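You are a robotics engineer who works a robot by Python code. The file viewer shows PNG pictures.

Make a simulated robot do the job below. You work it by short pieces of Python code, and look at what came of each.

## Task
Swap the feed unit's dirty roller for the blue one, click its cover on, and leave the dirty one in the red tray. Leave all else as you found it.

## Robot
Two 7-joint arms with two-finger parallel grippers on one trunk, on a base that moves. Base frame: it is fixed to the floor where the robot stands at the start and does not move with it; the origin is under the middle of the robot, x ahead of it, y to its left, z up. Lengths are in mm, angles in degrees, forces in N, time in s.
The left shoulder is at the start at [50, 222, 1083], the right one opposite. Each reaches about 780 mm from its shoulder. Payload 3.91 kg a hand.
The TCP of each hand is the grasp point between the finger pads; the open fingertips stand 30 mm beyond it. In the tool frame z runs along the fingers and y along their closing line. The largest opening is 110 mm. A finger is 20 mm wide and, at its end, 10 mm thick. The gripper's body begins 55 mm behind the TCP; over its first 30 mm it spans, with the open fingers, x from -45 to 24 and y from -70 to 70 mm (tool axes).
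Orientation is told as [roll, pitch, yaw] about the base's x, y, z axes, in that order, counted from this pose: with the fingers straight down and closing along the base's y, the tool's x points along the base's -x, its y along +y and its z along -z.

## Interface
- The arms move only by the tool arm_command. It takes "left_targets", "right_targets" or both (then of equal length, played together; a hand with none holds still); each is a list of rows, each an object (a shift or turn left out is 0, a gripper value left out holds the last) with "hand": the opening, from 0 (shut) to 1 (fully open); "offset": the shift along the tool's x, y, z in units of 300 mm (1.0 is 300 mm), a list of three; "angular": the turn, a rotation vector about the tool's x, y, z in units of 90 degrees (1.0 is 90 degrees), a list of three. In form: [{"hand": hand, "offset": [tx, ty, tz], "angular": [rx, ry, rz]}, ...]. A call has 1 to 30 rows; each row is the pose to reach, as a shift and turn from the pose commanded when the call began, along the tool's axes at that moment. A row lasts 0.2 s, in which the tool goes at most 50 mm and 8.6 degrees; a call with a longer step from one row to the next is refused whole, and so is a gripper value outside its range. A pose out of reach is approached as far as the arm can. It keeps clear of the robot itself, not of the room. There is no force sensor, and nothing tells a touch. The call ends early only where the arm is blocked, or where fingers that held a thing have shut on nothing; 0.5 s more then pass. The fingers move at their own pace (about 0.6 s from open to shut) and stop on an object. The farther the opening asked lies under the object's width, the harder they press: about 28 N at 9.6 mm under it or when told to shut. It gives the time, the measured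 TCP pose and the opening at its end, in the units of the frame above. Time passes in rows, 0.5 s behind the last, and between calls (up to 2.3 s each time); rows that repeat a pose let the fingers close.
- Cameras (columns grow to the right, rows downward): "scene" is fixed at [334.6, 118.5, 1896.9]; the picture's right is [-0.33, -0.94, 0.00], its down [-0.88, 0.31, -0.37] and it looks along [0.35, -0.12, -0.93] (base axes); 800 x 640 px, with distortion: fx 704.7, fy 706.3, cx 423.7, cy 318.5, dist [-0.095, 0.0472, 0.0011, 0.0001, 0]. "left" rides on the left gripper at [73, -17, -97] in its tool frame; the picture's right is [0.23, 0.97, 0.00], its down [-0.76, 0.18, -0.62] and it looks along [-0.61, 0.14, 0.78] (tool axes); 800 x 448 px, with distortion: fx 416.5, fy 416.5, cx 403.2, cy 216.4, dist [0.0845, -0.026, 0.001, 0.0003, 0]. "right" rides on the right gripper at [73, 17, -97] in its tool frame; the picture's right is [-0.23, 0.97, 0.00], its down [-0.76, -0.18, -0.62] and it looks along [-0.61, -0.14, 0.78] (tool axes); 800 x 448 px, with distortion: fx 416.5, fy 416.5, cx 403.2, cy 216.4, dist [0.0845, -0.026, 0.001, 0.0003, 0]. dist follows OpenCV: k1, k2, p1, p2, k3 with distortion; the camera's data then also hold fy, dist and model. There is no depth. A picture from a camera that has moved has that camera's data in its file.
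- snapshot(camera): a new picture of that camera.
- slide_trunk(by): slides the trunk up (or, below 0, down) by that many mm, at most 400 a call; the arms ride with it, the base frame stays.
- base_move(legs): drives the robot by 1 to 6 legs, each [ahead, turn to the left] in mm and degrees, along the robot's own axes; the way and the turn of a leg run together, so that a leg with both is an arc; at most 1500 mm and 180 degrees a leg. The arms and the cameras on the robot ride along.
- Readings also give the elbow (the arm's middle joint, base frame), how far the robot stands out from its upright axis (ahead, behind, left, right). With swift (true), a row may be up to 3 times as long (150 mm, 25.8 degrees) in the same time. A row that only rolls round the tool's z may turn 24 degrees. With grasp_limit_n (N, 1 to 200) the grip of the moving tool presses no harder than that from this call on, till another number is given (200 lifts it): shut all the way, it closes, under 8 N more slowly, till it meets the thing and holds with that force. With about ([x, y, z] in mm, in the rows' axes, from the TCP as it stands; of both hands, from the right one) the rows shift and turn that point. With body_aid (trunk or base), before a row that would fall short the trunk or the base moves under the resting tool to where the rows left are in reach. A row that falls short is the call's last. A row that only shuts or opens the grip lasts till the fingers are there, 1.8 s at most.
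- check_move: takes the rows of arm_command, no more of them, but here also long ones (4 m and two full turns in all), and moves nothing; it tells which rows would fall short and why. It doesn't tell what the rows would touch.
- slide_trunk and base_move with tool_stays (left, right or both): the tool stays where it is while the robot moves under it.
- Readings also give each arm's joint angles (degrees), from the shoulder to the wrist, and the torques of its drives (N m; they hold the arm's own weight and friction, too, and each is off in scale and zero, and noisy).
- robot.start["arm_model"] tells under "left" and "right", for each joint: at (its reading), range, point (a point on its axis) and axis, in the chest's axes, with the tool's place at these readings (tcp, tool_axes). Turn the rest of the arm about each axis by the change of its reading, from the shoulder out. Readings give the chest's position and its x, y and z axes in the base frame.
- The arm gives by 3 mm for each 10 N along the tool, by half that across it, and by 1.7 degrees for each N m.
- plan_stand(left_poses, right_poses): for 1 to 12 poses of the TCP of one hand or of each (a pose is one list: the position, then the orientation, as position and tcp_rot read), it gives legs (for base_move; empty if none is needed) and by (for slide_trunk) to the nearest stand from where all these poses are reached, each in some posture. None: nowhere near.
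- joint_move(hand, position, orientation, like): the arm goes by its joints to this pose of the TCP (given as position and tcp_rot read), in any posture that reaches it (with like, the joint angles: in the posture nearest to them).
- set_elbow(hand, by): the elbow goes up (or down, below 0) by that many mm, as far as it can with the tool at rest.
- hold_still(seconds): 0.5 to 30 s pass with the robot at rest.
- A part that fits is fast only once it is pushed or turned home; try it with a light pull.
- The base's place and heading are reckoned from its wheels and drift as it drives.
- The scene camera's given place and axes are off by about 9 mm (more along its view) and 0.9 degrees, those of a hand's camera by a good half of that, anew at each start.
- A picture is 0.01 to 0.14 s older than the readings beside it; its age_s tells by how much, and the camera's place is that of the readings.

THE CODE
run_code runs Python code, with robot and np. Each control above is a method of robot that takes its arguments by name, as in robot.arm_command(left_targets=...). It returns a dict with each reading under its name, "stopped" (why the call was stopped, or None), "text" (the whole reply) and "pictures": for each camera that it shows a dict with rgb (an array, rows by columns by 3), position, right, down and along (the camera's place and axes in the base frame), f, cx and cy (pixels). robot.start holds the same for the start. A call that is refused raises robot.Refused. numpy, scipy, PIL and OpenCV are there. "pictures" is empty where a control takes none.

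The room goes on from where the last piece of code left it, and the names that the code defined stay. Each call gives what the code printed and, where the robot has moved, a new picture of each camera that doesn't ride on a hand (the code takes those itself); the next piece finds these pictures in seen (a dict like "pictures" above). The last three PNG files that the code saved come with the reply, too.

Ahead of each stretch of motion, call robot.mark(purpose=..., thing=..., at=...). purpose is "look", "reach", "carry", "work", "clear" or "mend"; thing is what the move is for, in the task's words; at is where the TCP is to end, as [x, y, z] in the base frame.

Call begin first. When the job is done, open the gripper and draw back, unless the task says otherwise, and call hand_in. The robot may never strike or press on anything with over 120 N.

Request:
begin()

```text
The code runs in /workdir/runs/start0.
clock: 0.0
left_position: [397.6, -72.7, 1088.3]
left_tcp_rot: [0.0, 0.0, 0.1]
left_opening: 110.1
left_joint angles: [116.9, -0.9, -86.4, 72.5, -65.0, 100.5, -103.3]
left_joint torques: [12.26, 2.93, 5.7, -1.35, 0.01, 0.02, 0.08]
left_elbow: [314.1, 200.0, 1217.1]
right_position: [256.9, -387.3, 1012.5]
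right_tcp_rot: [0.0, -0.1, 0.0]
right_opening: 110.1
right_joint angles: [26.6, 130.6, -21.9, 128.3, 124.9, -76.5, 16.7]
right_joint torques: [2.55, 7.24, 3.62, -3.33, 0.01, 0.0, 0.04]
right_elbow: [-19.1, -453.6, 1258.0]
trunk travel left (down, up): [-325.0, 158.0]
robot x, y, heading: [-3.5, -0.9, 0.1]
stands out: [442.0, 293.0, 293.0, 523.0]
chest position: [0.1, 0.3, 1083.0]
chest axes: [[1.0, 0.0, 0.0], [0.0, 1.0, 0.0], [0.0, 0.0, 1.0]]
at 0 s; pictures: scene
```

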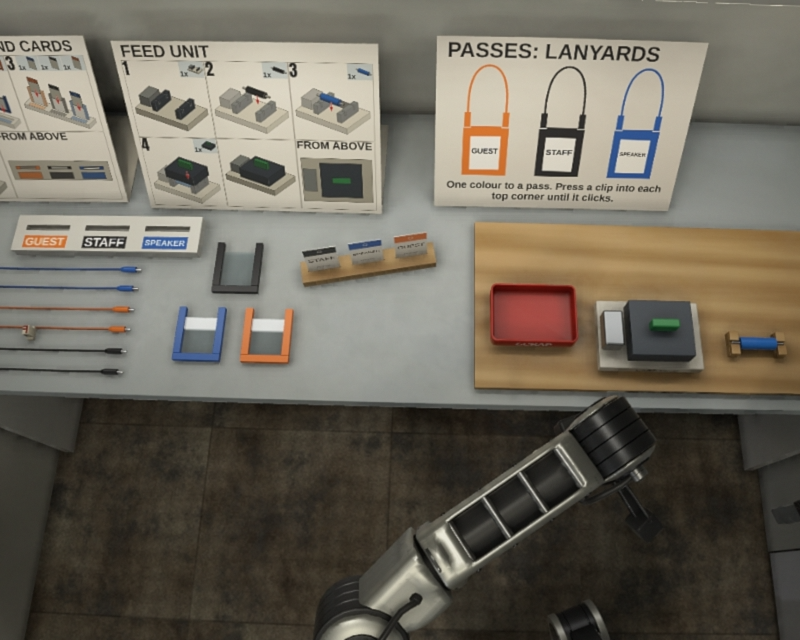

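```python
from PIL import Image
import cv2
s=robot.start
print(s.keys())
p=s['pictures']['scene']
print({k:v for k,v in p.items() if k!='rgb'})
im=Image.fromarray(p['rgb'])
im.crop((105,35,390,220)).resize((1425,925),Image.LANCZOS).save('a.png')
im.crop((470,260,800,400)).resize((1650,700),Image.LANCZOS).save('b.png')
l=robot.snapshot(camera='left');r=robot.snapshot(camera='right')
Image.fromarray(np.vstack([l['pictures']['left']['rgb'],r['pictures']['right']['rgb']])).save('c.png')
print(l['text'],r['text'])
print(s['arm_model'])
```

```text
dict_keys(['stopped', 'text', 'clock', 'left_position', 'left_tcp_rot', 'left_opening', 'left_joint angles', 'left_joint torques', 'left_elbow', 'right_position', 'right_tcp_rot', 'right_opening', 'right_joint angles', 'right_joint torques', 'right_elbow', 'trunk travel left (down, up)', 'robot x, y, heading', 'stands out', 'chest position', 'chest axes', 'pictures', 'arm_model'])
{'position': array([ 334.6,  118.5, 1896.9]), 'right': array([-0.3319, -0.9433,  0.    ]), 'down': array([-0.8777,  0.3088, -0.3664]), 'along': array([ 0.3457, -0.1216, -0.9304]), 'f': 704.7, 'cx': 423.7, 'cy': 318.5, 'fy': 706.3, 'dist': array([-0.095 ,  0.0472,  0.0011,  0.0001,  0.    ]), 'model': 'radial', 'age_s': 0.042}
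taken taken
{'left': {'at': [116.88, -0.92, -86.39, 72.54, -64.96, 100.47, -103.26], 'range': [[-66.0, 170.0], [-23.0, 147.0], [-147.0, 147.0], [2.0, 144.0], [-164.0, 164.0], [-115.0, 115.0], [-172.0, 172.0]], 'point': [[50.0, 157.8, 0.0], [50.0, 222.2, 0.0], [129.6, 220.8, 40.4], [314.5, 197.5, 135.5], [352.7, 115.0, 160.7], [397.1, -72.3, 196.4], [397.2, -72.4, 141.4]], 'axis': [[0.0, -1.0, 0.0], [-0.4522, 0.0, 0.8919], [-0.8918, 0.016, -0.4521], [0.4504, -0.0629, -0.8906], [-0.2268, 0.9567, -0.1823], [0.973, 0.2307, 0.0005], [-0.0007, 0.0005, 1.0]], 'slides': [False, False, False, False, False, False, False], 'tcp': [397.3, -72.4, 6.4], 'tool_axes': [[-1.0, -0.0014, -0.0007], [-0.0014, 1.0, -0.0005], [0.0007, -0.0005, -1.0]]}, 'right': {'at': [26.6, 130.58, -21.95, 128.25, 124.94, -76.5, 16.69], 'range': [[-66.0, 170.0], [-23.0, 147.0], [-147.0, 147.0], [2.0, 144.0], [-164.0, 164.0], [-115.0, 115.0], [-172.0, 172.0]], 'point': [[50.0, -157.8, 0.0], [50.0, -222.2, 0.0], [24.0, -290.0, 51.9], [-17.5, -453.1, 176.3], [75.6, -442.3, 166.0], [258.0, -387.6, 120.3], [258.0, -387.6, 65.3]], 'axis': [[0.0, -1.0, 0.0], [-0.8942, 0.0, -0.4477], [-0.2913, -0.7595, 0.5817], [0.0188, 0.6034, 0.7972], [0.9314, 0.2793, -0.2334], [0.2872, -0.9579, -0.0002], [0.0001, 0.0002, -1.0]], 'slides': [False, False, False, False, False, False, False], 'tcp': [258.0, -387.6, -69.7], 'tool_axes': [[-1.0, 0.0, -0.0001], [0.0, 1.0, 0.0002], [0.0001, 0.0002, -1.0]]}}
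at 0 s; pictures: a.png, b.png, c.png
```

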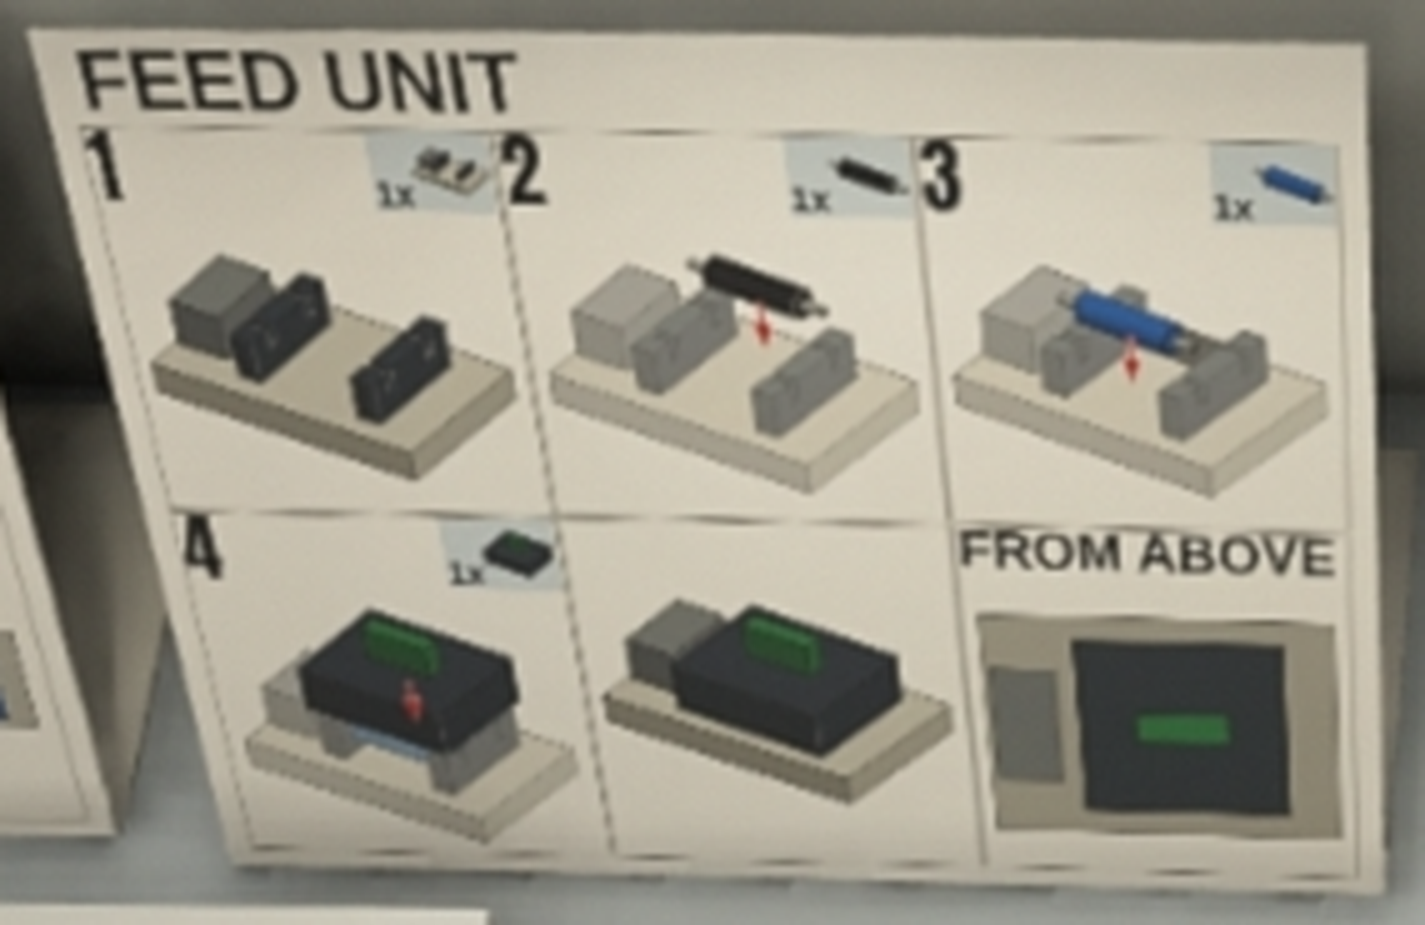

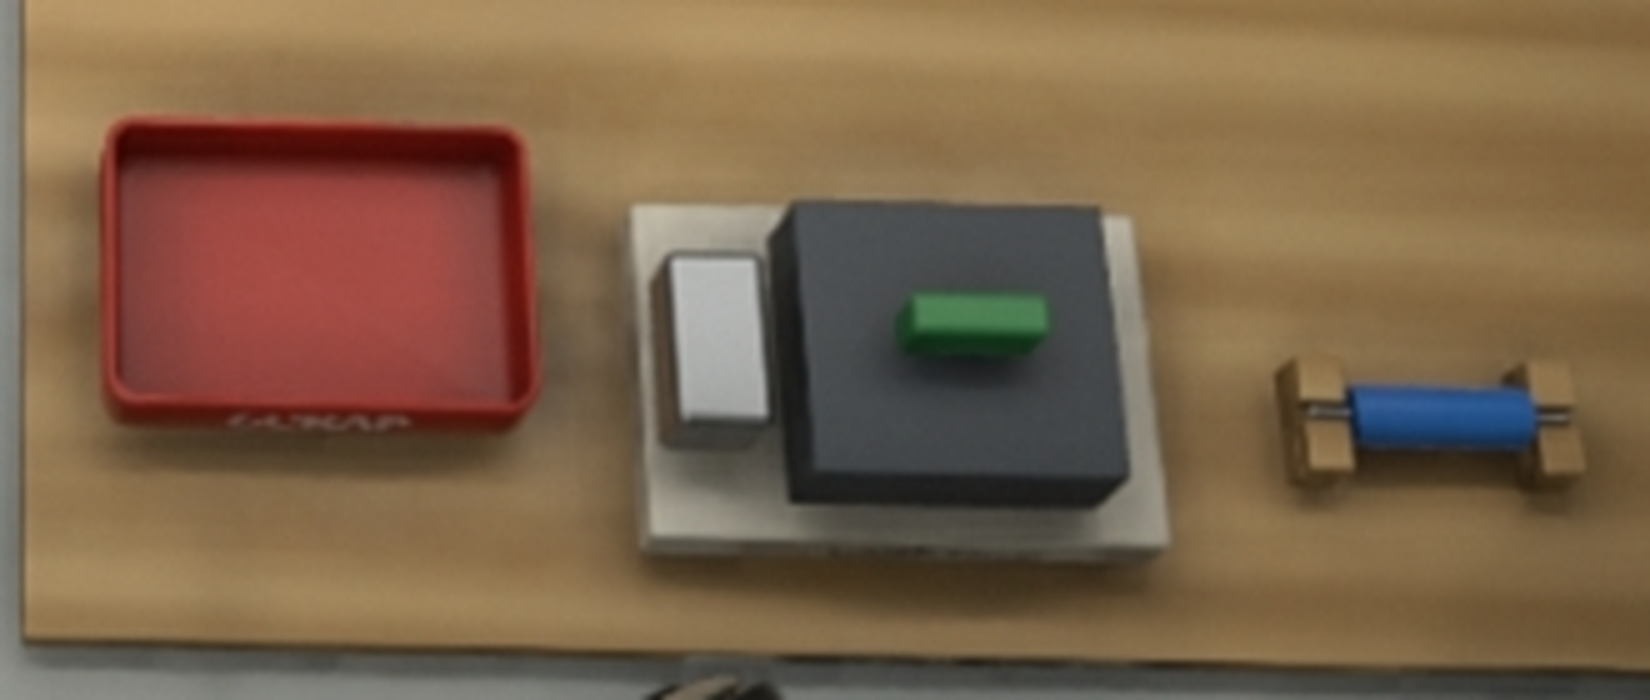

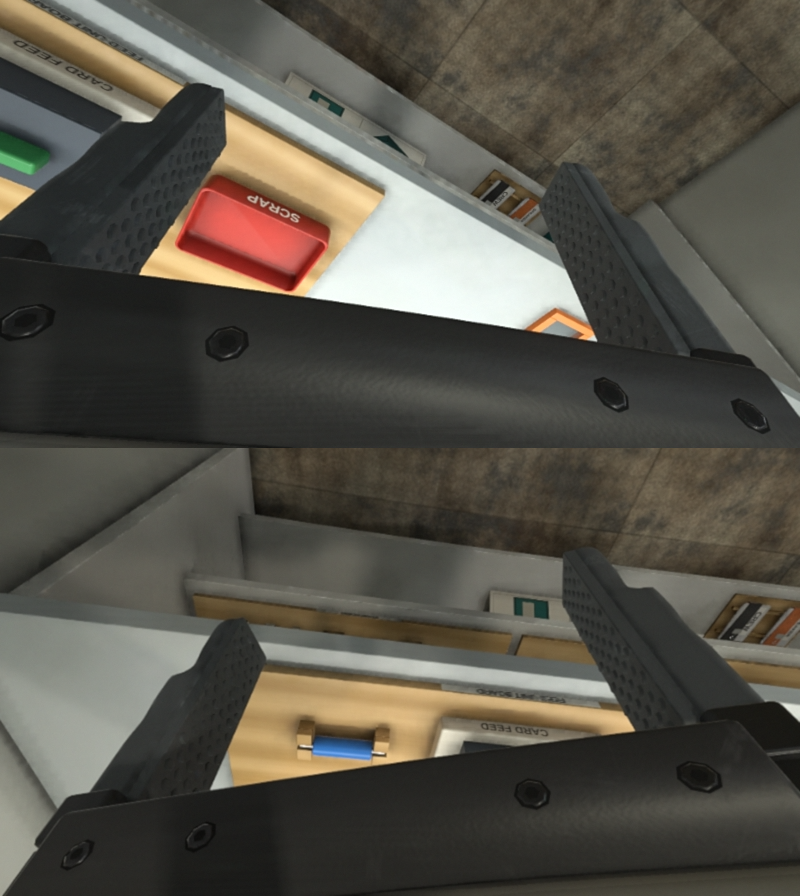

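```python
from scipy.spatial.transform import Rotation as Rot
np.set_printoptions(precision=1,suppress=True)
S0=p;L0=l['pictures']['left'];R0=r['pictures']['right']
def KD(c):
    K=np.array([[c['f'],0,c['cx']],[0,c.get('fy',c['f']),c['cy']],[0,0,1.]]);return K,np.array(c.get('dist',np.zeros(5)),float)
def axes(c): return np.array([c['right'],c['down'],c['along']],float).T
def ray(c,uv):
    K,D=KD(c);n=cv2.undistortPoints(np.array([[uv]],float),K,D)[0,0]
    d=axes(c)@np.array([n[0],n[1],1]);return np.array(c['position'],float),d/np.linalg.norm(d)
def onz(c,uv,z):
    o,d=ray(c,uv);return o+d*(z-o[2])/d[2]
def proj(c,P):
    K,D=KD(c);P=np.atleast_2d(np.array(P,float));Q=(P-np.array(c['position']))@axes(c)
    return cv2.projectPoints(Q,np.zeros(3),np.zeros(3),K,D)[0][:,0]
def tri(*obs):
    A=np.zeros((3,3));b=np.zeros(3);rs=[ray(c,uv) for c,uv in obs]
    for o,d in rs:
        M=np.eye(3)-np.outer(d,d);A+=M;b+=M@o
    X=np.linalg.solve(A,b)
    return X,[round(float(np.linalg.norm(np.cross(X-o,d))),1) for o,d in rs]
from PIL import ImageDraw
def crop(c,box,sc,name,step=10,pts=None):
    im=Image.fromarray(c['rgb']).crop(box).resize(((box[2]-box[0])*sc,(box[3]-box[1])*sc),Image.BICUBIC)
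    d=ImageDraw.Draw(im)
    for x in range(-(-box[0]//step)*step,box[2],step):
        X=(x-box[0]+.5)*sc;d.line([(X,0),(X,8)],fill='yellow');d.text((X+2,8),str(x),fill='yellow')
        for y in range(-(-box[1]//step)*step,box[3],step):
            Y=(y-box[1]+.5)*sc;d.ellipse([X-1,Y-1,X+1,Y+1],fill='cyan')
    for y in range(-(-box[1]//step)*step,box[3],step):
        Y=(y-box[1]+.5)*sc;d.line([(0,Y),(8,Y)],fill='yellow');d.text((10,Y-5),str(y),fill='yellow')
    if pts is not None:
        for u,v in pts:
            X=(u-box[0]+.5)*sc;Y=(v-box[1]+.5)*sc;d.ellipse([X-3,Y-3,X+3,Y+3],outline='magenta')
    im.save(name)
crop(S0,(580,285,800,385),7,'a.png')
crop(R0,(220,220,640,340),4,'b.png',20)
crop(L0,(0,20,400,310),4,'c.png',20)
```

```text
at 0 s; pictures: a.png, b.png, c.png
```

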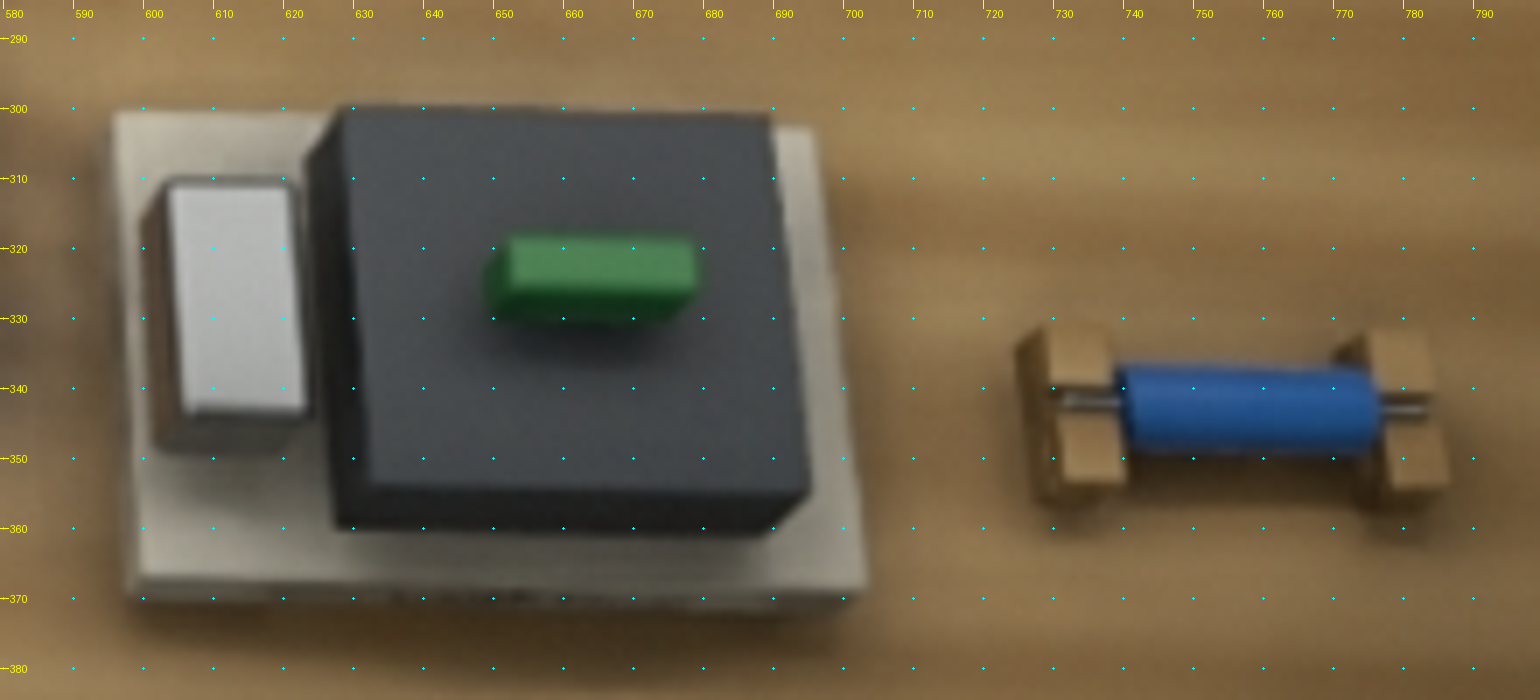

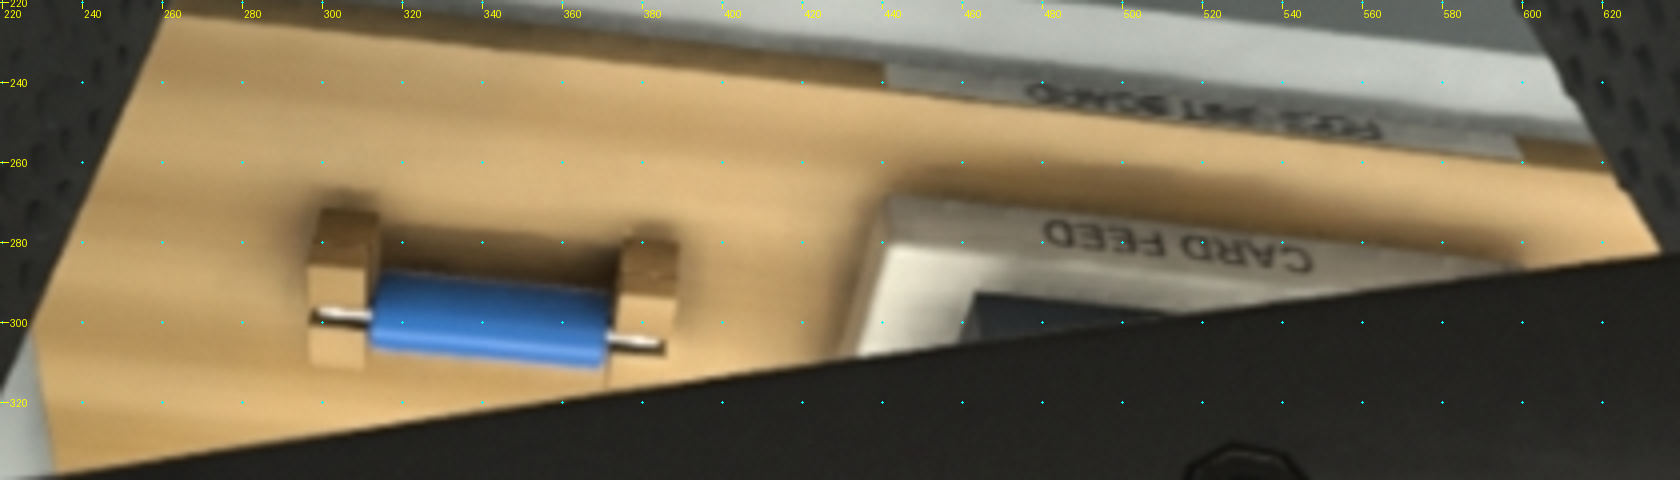

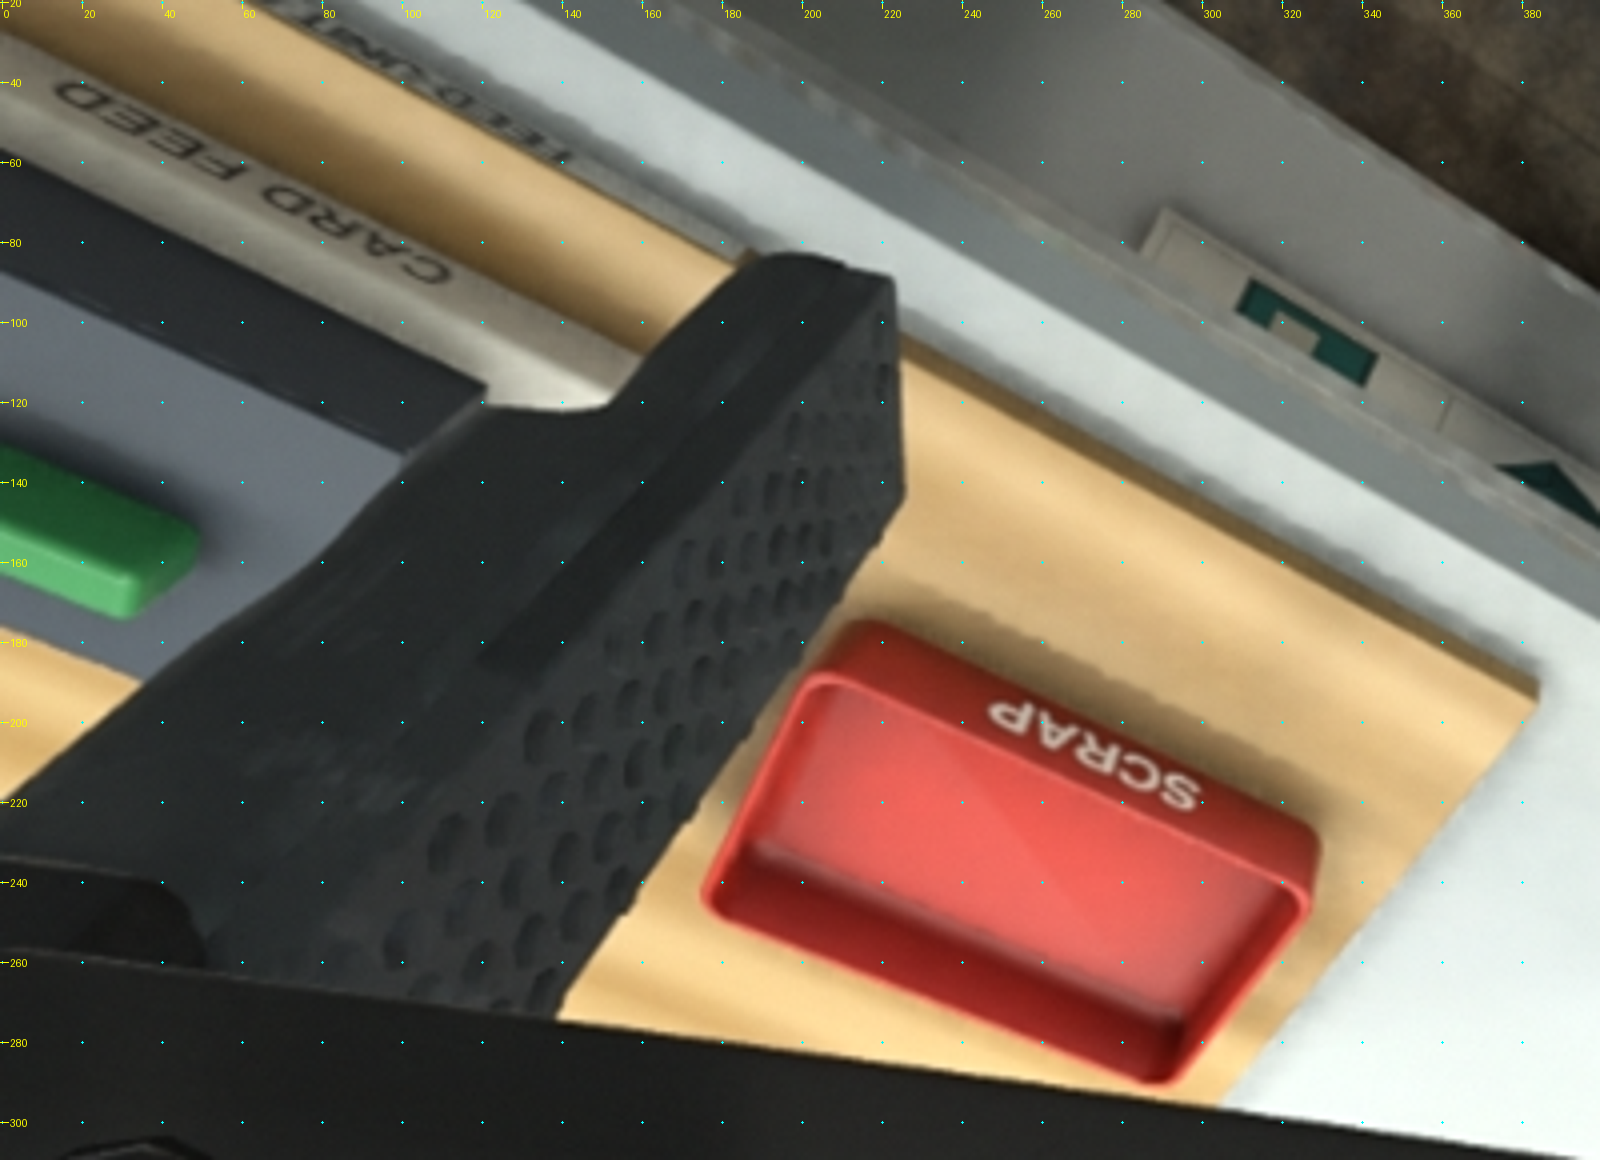

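```python
print('axle R',tri((S0,(783,343)),(R0,(299,297.5))))
print('axle L',tri((S0,(731.5,342)),(R0,(384,305))))
print('base FR top',tri((S0,(703.3,368.5)),(R0,(442,280.5))))
print('stand FR top',tri((S0,(786.5,354)),(R0,(296.5,285))))
print('stand FL top',tri((S0,(731.5,353.5)),(R0,(388,293.5))))
print('board FL',tri((S0,(474.7,387.5)),(L0,(384,195))))
print('cover FL top',tri((S0,(632.5,353.5)),(L0,(101,133))))
print('cover FL bot',tri((S0,(627.5,360)),(L0,(121,115.5))))
print('handle FL top',tri((S0,(652.5,326)),(L0,(34,164))))
print('tray FL',tri((S0,(492.5,340)),(L0,(326,244))))
print('tray BL',tri((S0,(492.5,284.5)),(L0,(290,290))))
print('tray BR',tri((S0,(574.5,286.5)),(L0,(176,246))))
print('tray FR',tri((S0,(576.5,342)),(L0,(203,188.5))))
```

```text
axle R (array([ 496.5, -564.3,  815.8]), [6.6, 6.6])
axle L (array([ 525.1, -478.2,  821. ]), [7.5, 7.5])
base FR top (array([ 498.7, -410.5,  824.6]), [7.7, 7.7])
stand FR top (array([ 477.5, -559.6,  816.1]), [6.9, 6.9])
stand FL top (array([ 507.3, -468.7,  821.8]), [7.1, 7.1])
board FL (array([596.2, -55.3, 809.4]), [6.9, 6.9])
cover FL top (array([ 560.8, -311.5,  841.6]), [1.6, 1.6])
cover FL bot (array([ 561.1, -313.1,  805.8]), [1.9, 1.9])
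handle FL top (array([ 584.8, -350. ,  871.4]), [0.8, 0.8])
tray FL (array([ 655.3, -106.8,  837.9]), [4.6, 4.6])
tray BL (array([ 747.6, -142.3,  833.2]), [5.6, 5.6])
tray BR (array([ 701.8, -271.5,  830.3]), [4.8, 4.8])
tray FR (array([ 610.4, -235.6,  832.6]), [3.3, 3.3])
at 0 s; pictures: none, as the robot has not moved
```

```python
a=onz(S0,(474.7,387.5),800);b=onz(S0,(799,393.5),800);print(a,b,np.degrees(np.arctan2(*(a-b)[[1,0]]))-90)
for n_,uv,z in [('cFL',(632.5,353.5),848),('cFR',(695.3,355),848),('cBL',(628.5,299.5),848),('cBR',(689.5,301),848),('h',(665.5,322.3),871),('edge',(400,405),790),('edge',(780,411),790),('board back',(475,223),800),('board back',(799,231),800),('sign',(668,210),790),('floorR',(740,420),0),('floorR',(762,500),0),('floorR',(775,630),0),('floorL',(80,410),0),('floorL',(30,630),0)]:
    print(n_,onz(S0,uv,z))
print(robot.plan_stand(right_poses=[[580,-370,870,0,0,70],[680,-190,840,0,0,70],[510,-522,835,0,0,70],[705,-415,860,0,0,70]])['text'])
crop(S0,(560,380,800,640),4,'a.png',20)
```

```text
[602.3 -62.9 800. ] [ 412.9 -563.4  800. ] -20.727598737072768
cFL [ 558.8 -310.5  848. ]
cFR [ 522.6 -405.1  848. ]
cBL [ 645.  -344.5  848. ]
cBR [ 609.1 -439.3  848. ]
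h [ 583.2 -373.5  871. ]
edge [617.5  59.5 790. ]
edge [ 398.6 -523.9  790. ]
board back [ 883.2 -170.8  800. ]
board back [ 677.5 -721.1  800. ]
sign [ 798.4 -516.7  790. ]
floorR [ 460.9 -860.8    0. ]
floorR [ 245.1 -813.5    0. ]
floorR [ -55.  -689.2    0. ]
floorL [1100.5  873.4    0. ]
floorL [ 571.1 1097.8    0. ]
legs: [[0.0, -18.4], [237.2, 0.0], [0.0, 18.4]]
by: 0.0
at 0 s; pictures: scene, a.png
```

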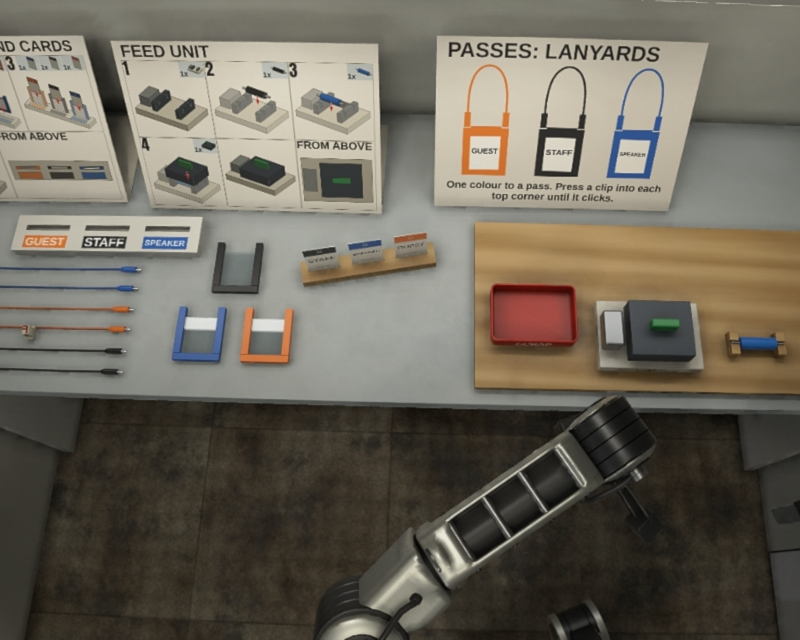

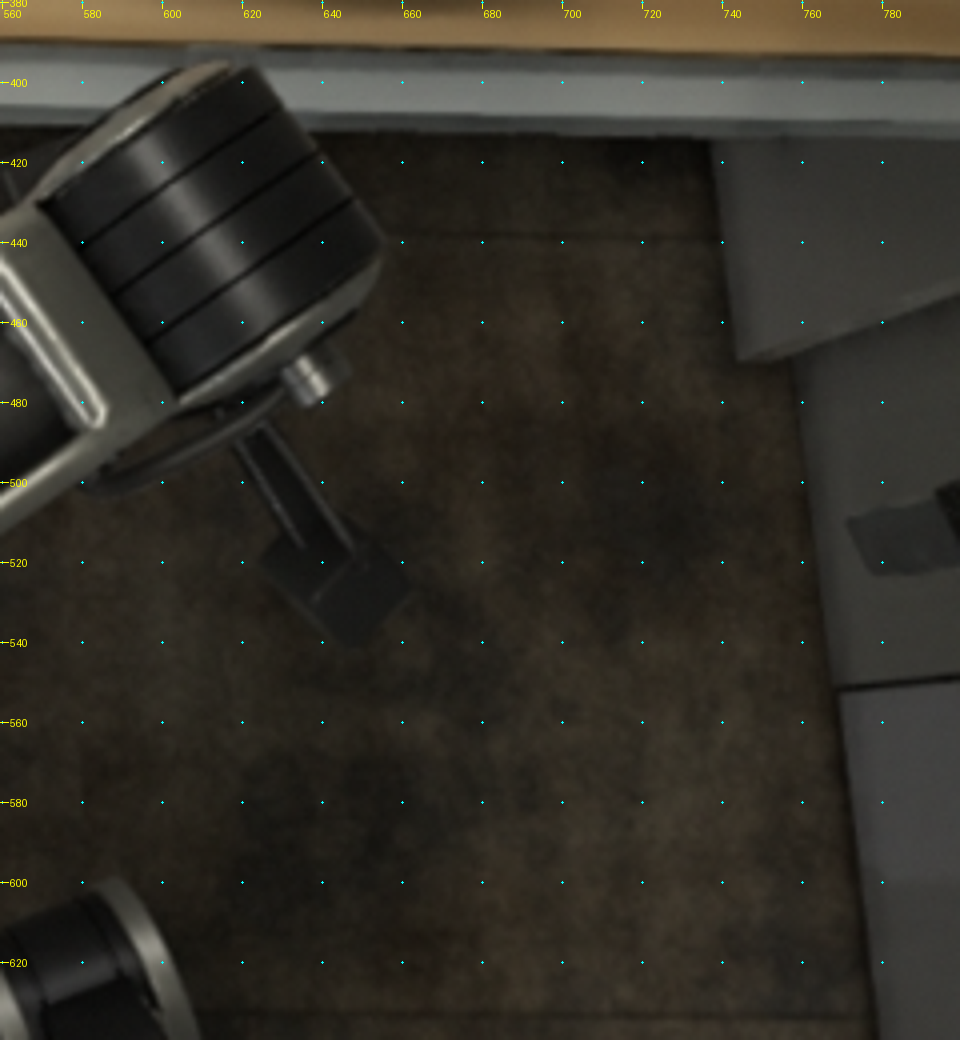

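```python
R_0=np.diag([-1.,1,-1])
def RM(rpy): return Rot.from_euler('xyz',rpy,degrees=True).as_matrix()@R_0
def row(p0,R0_,p1,R1,h=None):
    d={'offset':(R0_.T@(np.array(p1,float)-p0)/300).tolist(),'angular':(Rot.from_matrix(R0_.T@R1).as_rotvec(degrees=True)/90).tolist()}
    if h is not None:d['hand']=float(np.clip(h/110,0,1))
    return d
p0=np.array(s['right_position']);Rr=RM(s['right_tcp_rot'])
for leg in [(140,15),(170,12)]:
    th=np.radians(leg[1]);bp=np.array([leg[0]*np.sin(th)/th,leg[0]*(1-np.cos(th))/th,0]);Rb=Rot.from_euler('z',th).as_matrix()
    for P in [(580,-370,870),(680,-190,840),(510,-522,835),(705,-420,850),(705,-420,950)]:
        Q=Rb.T@(np.array(P)-bp)
        print(leg,P,Q,robot.check_move(right_targets=[row(p0,Rr,Q,RM([0,0,69.3-leg[1]]))])['text'])
```

```text
(140, 15) (580, -370, 870) [ 326.1 -489.3  870. ] every row is in reach
(140, 15) (680, -190, 840) [ 469.2 -341.3  840. ] every row is in reach
(140, 15) (510, -522, 835) [ 219.1 -618.   835. ] every row is in reach
(140, 15) (705, -420, 850) [ 433.9 -569.9  850. ] every row is in reach
(140, 15) (705, -420, 950) [ 433.9 -569.9  950. ] every row is in reach
(170, 12) (580, -370, 870) [ 321.6 -464.8  870. ] every row is in reach
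(170, 12) (680, -190, 840) [ 456.9 -309.5  840. ] every row is in reach
(170, 12) (510, -522, 835) [ 221.6 -598.9  835. ] every row is in reach
(170, 12) (705, -420, 850) [ 433.5 -539.7  850. ] every row is in reach
(170, 12) (705, -420, 950) [ 433.5 -539.7  950. ] every row is in reach
at 0 s; pictures: scene
```

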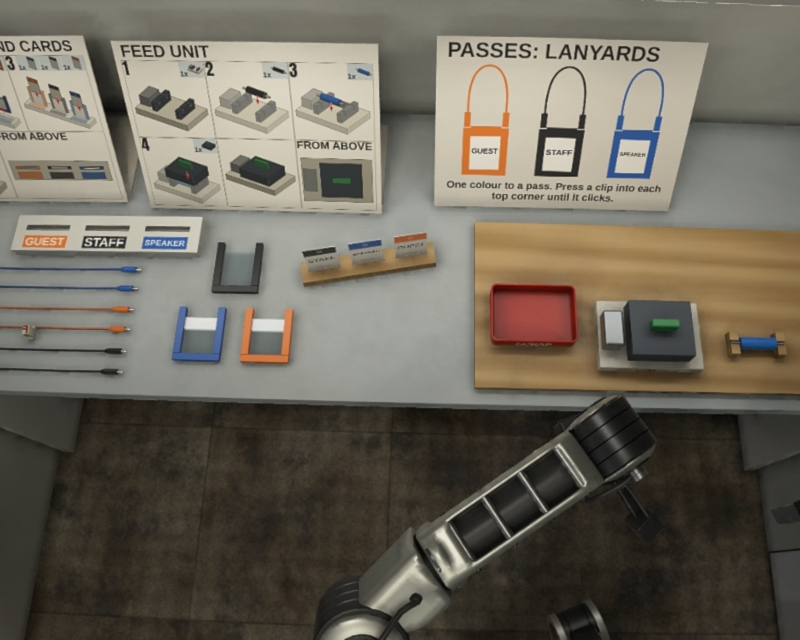

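```python
robot.mark(purpose='reach',thing="feed unit's cover",at=[491,-295,1012])
st=robot.base_move(legs=[[150,14]])
print(st['text'])
R1=robot.snapshot(camera='right')['pictures']['right'];L1=robot.snapshot(camera='left')['pictures']['left']
Image.fromarray(np.vstack([L1['rgb'],R1['rgb']])).save('c.png')
```

```text
clock: 1.6
left_position: [546.7, 42.3, 1088.8]
left_tcp_rot: [0.0, -0.1, 13.9]
left_opening: 110.1
left_joint angles: [116.9, -0.9, -86.4, 72.6, -65.0, 100.5, -103.2]
left_joint torques: [12.36, 2.97, 5.66, -1.55, -0.01, 0.02, 0.06]
left_elbow: [404.2, 283.9, 1215.9]
right_position: [488.5, -297.8, 1012.7]
right_tcp_rot: [0.0, 0.0, 13.8]
right_opening: 110.1
right_joint angles: [26.8, 130.6, -22.1, 128.2, 125.0, -76.6, 16.6]
right_joint torques: [2.19, 7.23, 3.73, -3.15, 0.02, 0.02, 0.02]
right_elbow: [234.7, -425.7, 1260.2]
trunk travel left (down, up): [-325.0, 158.0]
robot x, y, heading: [148.0, 16.0, 13.9]
stands out: [442.0, 293.0, 293.0, 523.0]
chest position: [144.9, 17.8, 1082.5]
chest axes: [[0.9711, 0.2386, -0.0005], [-0.2386, 0.9711, -0.0001], [0.0005, 0.0002, 1.0]]
at 2 s; pictures: scene, c.png
```

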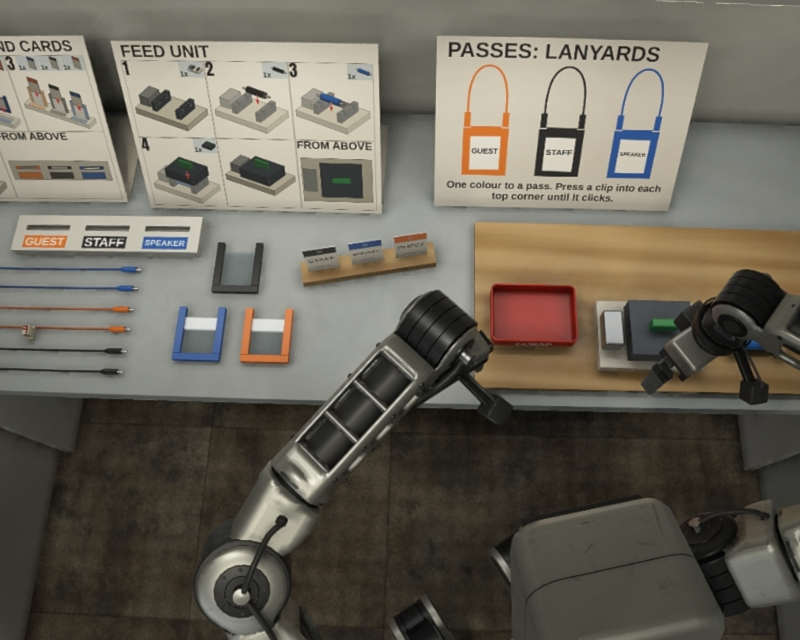

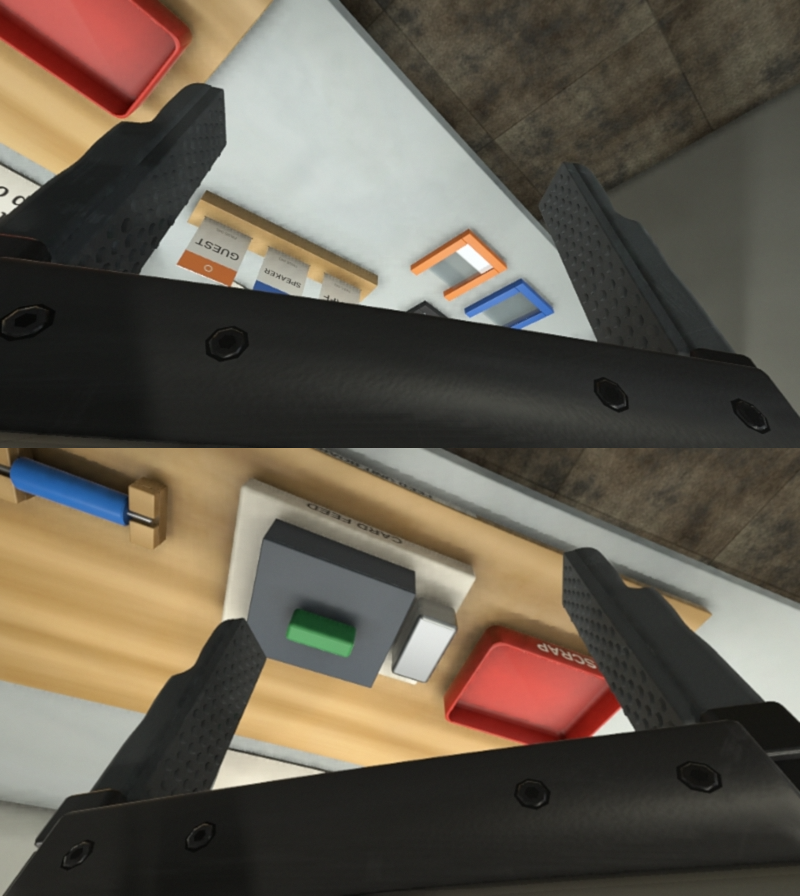

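```python
crop(R1,(210,20,490,250),5,'a.png',20)
crop(R1,(0,0,190,110),7,'b.png',10)
print({k:v for k,v in R1.items() if k!='rgb'})
```

```text
{'position': array([ 412.3, -300.1, 1110.5]), 'right': array([-0.,  1., -0.]), 'down': array([0.8, 0. , 0.6]), 'along': array([ 0.6,  0. , -0.8]), 'f': 416.5, 'cx': 403.2, 'cy': 216.4, 'fy': 416.5, 'dist': array([ 0.1, -0. ,  0. ,  0. ,  0. ]), 'model': 'radial', 'age_s': 0.028}
at 2 s; pictures: a.png, b.png
```

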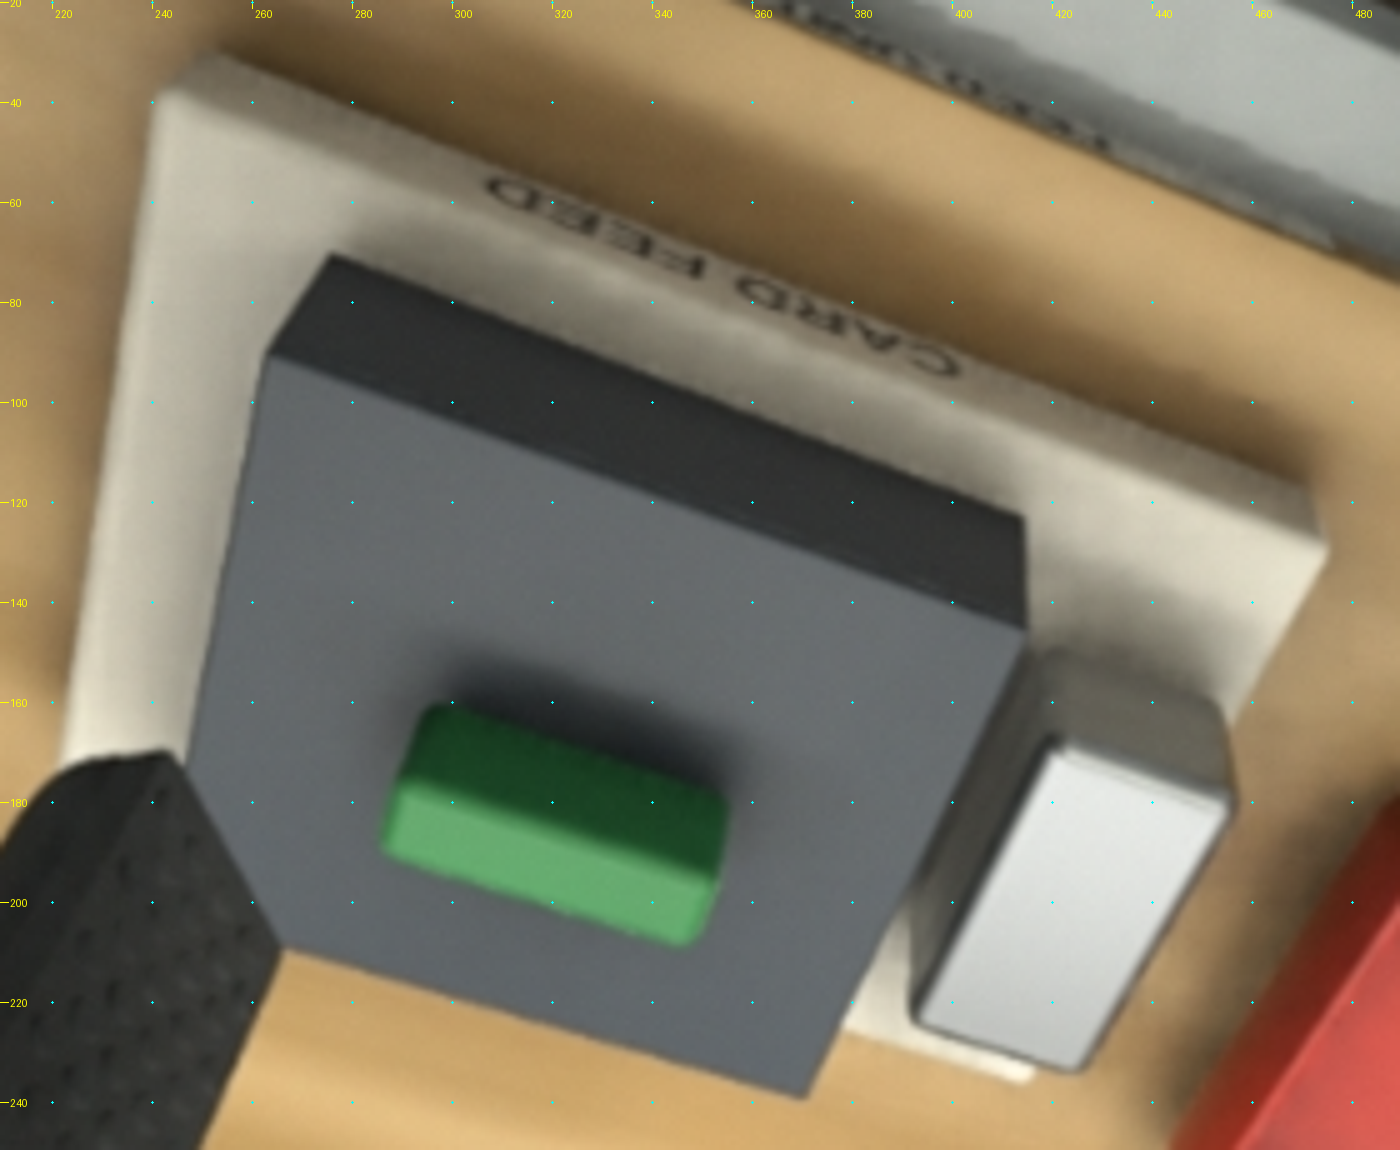

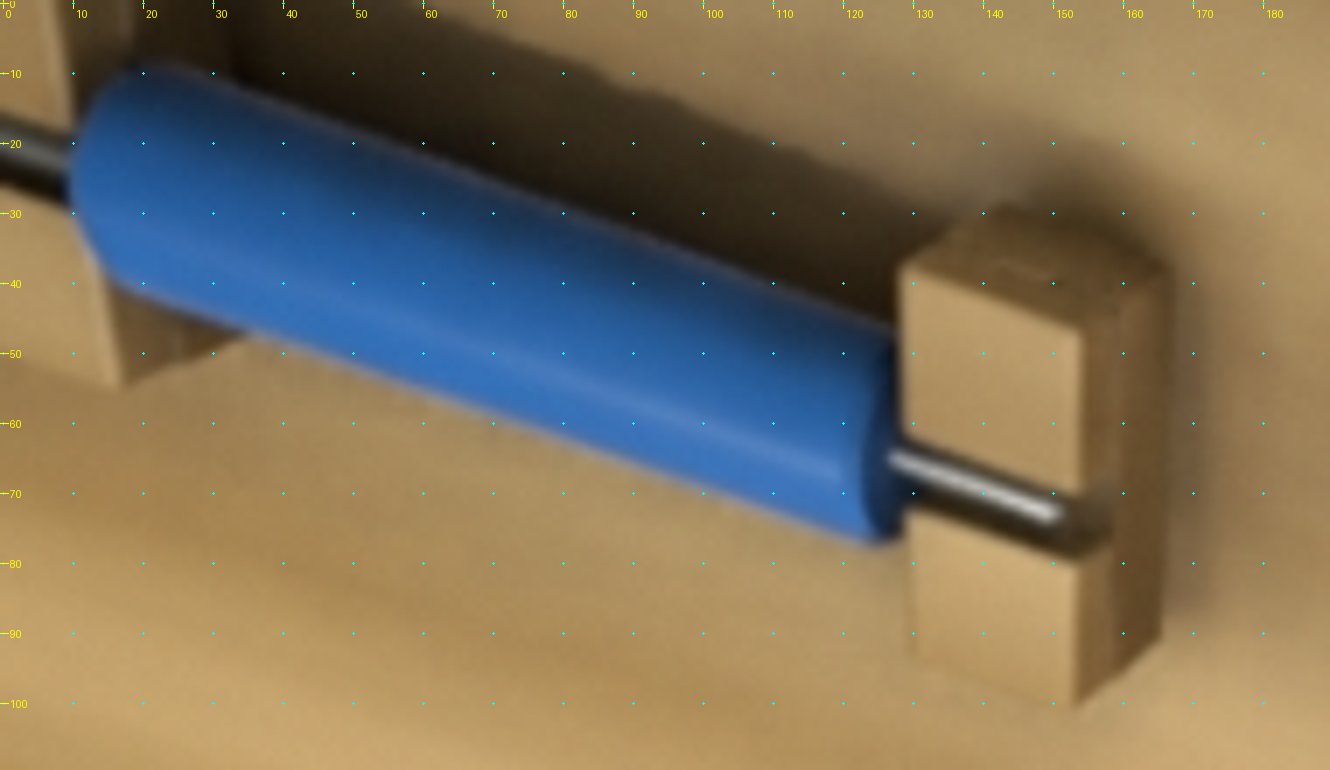

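```python
np.set_printoptions(precision=2,suppress=True)
print('base FR top',tri((R1,(241,38)),(R0,(442,280.5))))
print('cover FR bot',tri((R1,(275.5,70)),(R0,(463,292.5))))
print('stand FL top',tri((R1,(154,47)),(R0,(388,293.5))))
print('cover FL top',tri((R1,(415,145.5)),(L0,(101,133))),tri((R1,(415,145.5)),(S0,(632.5,353.5))))
print('cover FL bot',tri((R1,(414.5,123)),(L0,(121,115.5))))
print('handle FL top',tri((R1,(353,195)),(L0,(34,164))))
print('handle c',tri((R1,(319.5,192.5)),(S0,(665.5,322.3))))
for z in (840,850):
    a,b,c=onz(R1,(415,145.5),z),onz(R1,(262.5,90),z),onz(R1,(371,239.5),z)
    print(a,b,c,(b+c)/2,np.degrees(np.arctan2(*(a-b)[[1,0]])),np.degrees(np.arctan2(*(c-a)[[1,0]])),np.linalg.norm(a-b),np.linalg.norm(a-c))

class C: pass
cmd=C();cmd.p=np.array(st['right_position'],float);cmd.R=RM(st['right_tcp_rot']);cmd.h=110.
from scipy.spatial.transform import Slerp
def plan(way,R=None,h=None,v=40,w=7.5,blend=0,hspan=(0,1)):
    pts=[cmd.p]+[np.array(q,float) for q in way]
    if blend and len(pts)>2:
        out=[pts[0]]
        for i in range(1,len(pts)-1):
            a,b,c=pts[i-1:i+2];la,lc=np.linalg.norm(a-b),np.linalg.norm(c-b)
            A=b+(a-b)/la*min(blend,la/2);B=b+(c-b)/lc*min(blend,lc/2)
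            out+=[(1-t)**2*A+2*t*(1-t)*b+t*t*B for t in np.linspace(0,1,9)]
        pts=out+[pts[-1]]
    pts=np.array(pts);d=np.r_[0,np.cumsum(np.linalg.norm(np.diff(pts,axis=0),axis=1)+1e-9)]
    R=cmd.R if R is None else R;h=cmd.h if h is None else h
    rv=Rot.from_matrix(cmd.R.T@R).as_rotvec();ang=np.degrees(np.linalg.norm(rv))
    n=int(max(1,np.ceil(1.2*max(d[-1]/v,ang/w))));assert n<=30,n
    rows=[]
    for i in range(1,n+1):
        t=i/n;u=0.62*t+0.38*(3*t*t-2*t**3)
        P=np.array([np.interp(u*d[-1],d,pts[:,k]) for k in range(3)])
        hh=cmd.h+(h-cmd.h)*np.clip((t-hspan[0])/(hspan[1]-hspan[0]),0,1)
        rows.append(row(cmd.p,cmd.R,P,cmd.R@Rot.from_rotvec(rv*u).as_matrix(),hh))
    return rows,pts[-1],R,h
LOG=[]
def rep(st):
    LOG.append(st)
    print('stop',st['stopped'],'| cmd',cmd.p,'| pos',st['right_position'],st['right_tcp_rot'],'open',st['right_opening'],'\n   q',st['right_joint angles'],'tau',st['right_joint torques'],'elbow',st['right_elbow'],'chest',st['chest position'])
def go(way,R=None,h=None,kw={},**k):
    global st
    rows,P,R,h=plan(way,R,h,**k)
    st=robot.arm_command(right_targets=rows,**kw)
    cmd.p,cmd.R,cmd.h=P,R,h
    rep(st)
    if st['stopped']: print(st['text'])
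    return st
def grip(h,**kw):
    global st
    st=robot.arm_command(right_targets=[{'hand':h/110}],**kw);cmd.h=h;rep(st);return st
def snap(name='c.png'):
    q=robot.snapshot(camera='right');c=q['pictures']['right'];c['st']=st;c['cp']=cmd.p.copy();c['cR']=cmd.R.copy()
    Image.fromarray(c['rgb']).resize((1600,896),Image.BICUBIC).save(name);return c
R1['st']=st;R1['cp']=cmd.p.copy();R1['cR']=cmd.R.copy()
print(robot.check_move(right_targets=plan([[582,-372,950]],RM([0,0,69.3]),45)[0])['text'])
```

```text
base FR top (array([ 495.  , -404.32,  822.15]), [0.3, 0.3])
cover FR bot (array([ 514.27, -385.89,  824.52]), [0.2, 0.2])
stand FL top (array([ 502.68, -462.06,  821.19]), [0.2, 0.2])
cover FL top (array([ 542.93, -291.48,  870.7 ]), [1.5, 1.5]) (array([ 547.83, -294.76,  875.55]), [6.2, 6.2])
cover FL bot (array([ 541.96, -291.27,  840.17]), [1.6, 1.6])
handle FL top (array([ 566.85, -330.59,  894.2 ]), [0.6, 0.6])
handle c (array([ 575.95, -359.22,  886.86]), [6.6, 6.6])
[ 561.54 -290.05  840.  ] [ 521.98 -392.07  840.  ] [ 653.75 -325.63  840.  ] [ 587.87 -358.85  840.  ] 68.80484660948795 -21.098997284069807 109.41443772613209 98.83720811120683
[ 556.02 -290.42  850.  ] [ 517.93 -388.67  850.  ] [ 644.83 -324.69  850.  ] [ 581.38 -356.68  850.  ] 68.80484660948795 -21.09899728406979 105.36954169189431 95.18333720136556
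every row is in reach
at 2 s; pictures: scene
```

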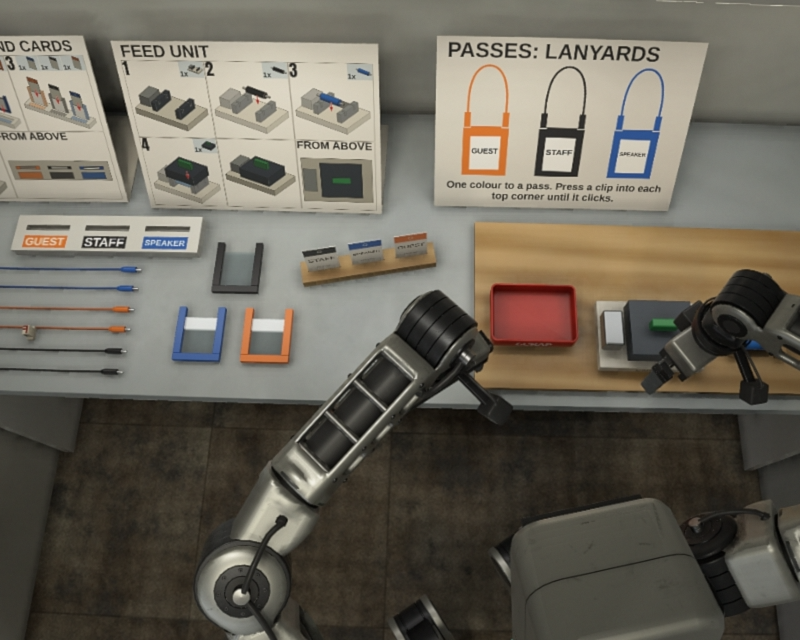

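```python
robot.mark(purpose='reach',thing="feed unit's cover",at=[574,-354,895])
go([[574,-354,960]],RM([0,0,68.9]),50)
R2=snap()
```

```text
stop None | cmd [ 574. -354.  960.] | pos [574.2, -355.0, 959.7] [0.1, 0.0, 69.3] open 50.1 
   q [15.9, 109.4, -17.7, 108.9, 107.5, -83.4, -43.1] tau [4.63, 9.86, 5.1, -1.87, 0.06, -0.1, 0.02] elbow [306.1, -463.1, 1180.3] chest [145.0, 17.8, 1082.9]
at 4 s; pictures: scene, c.png
```

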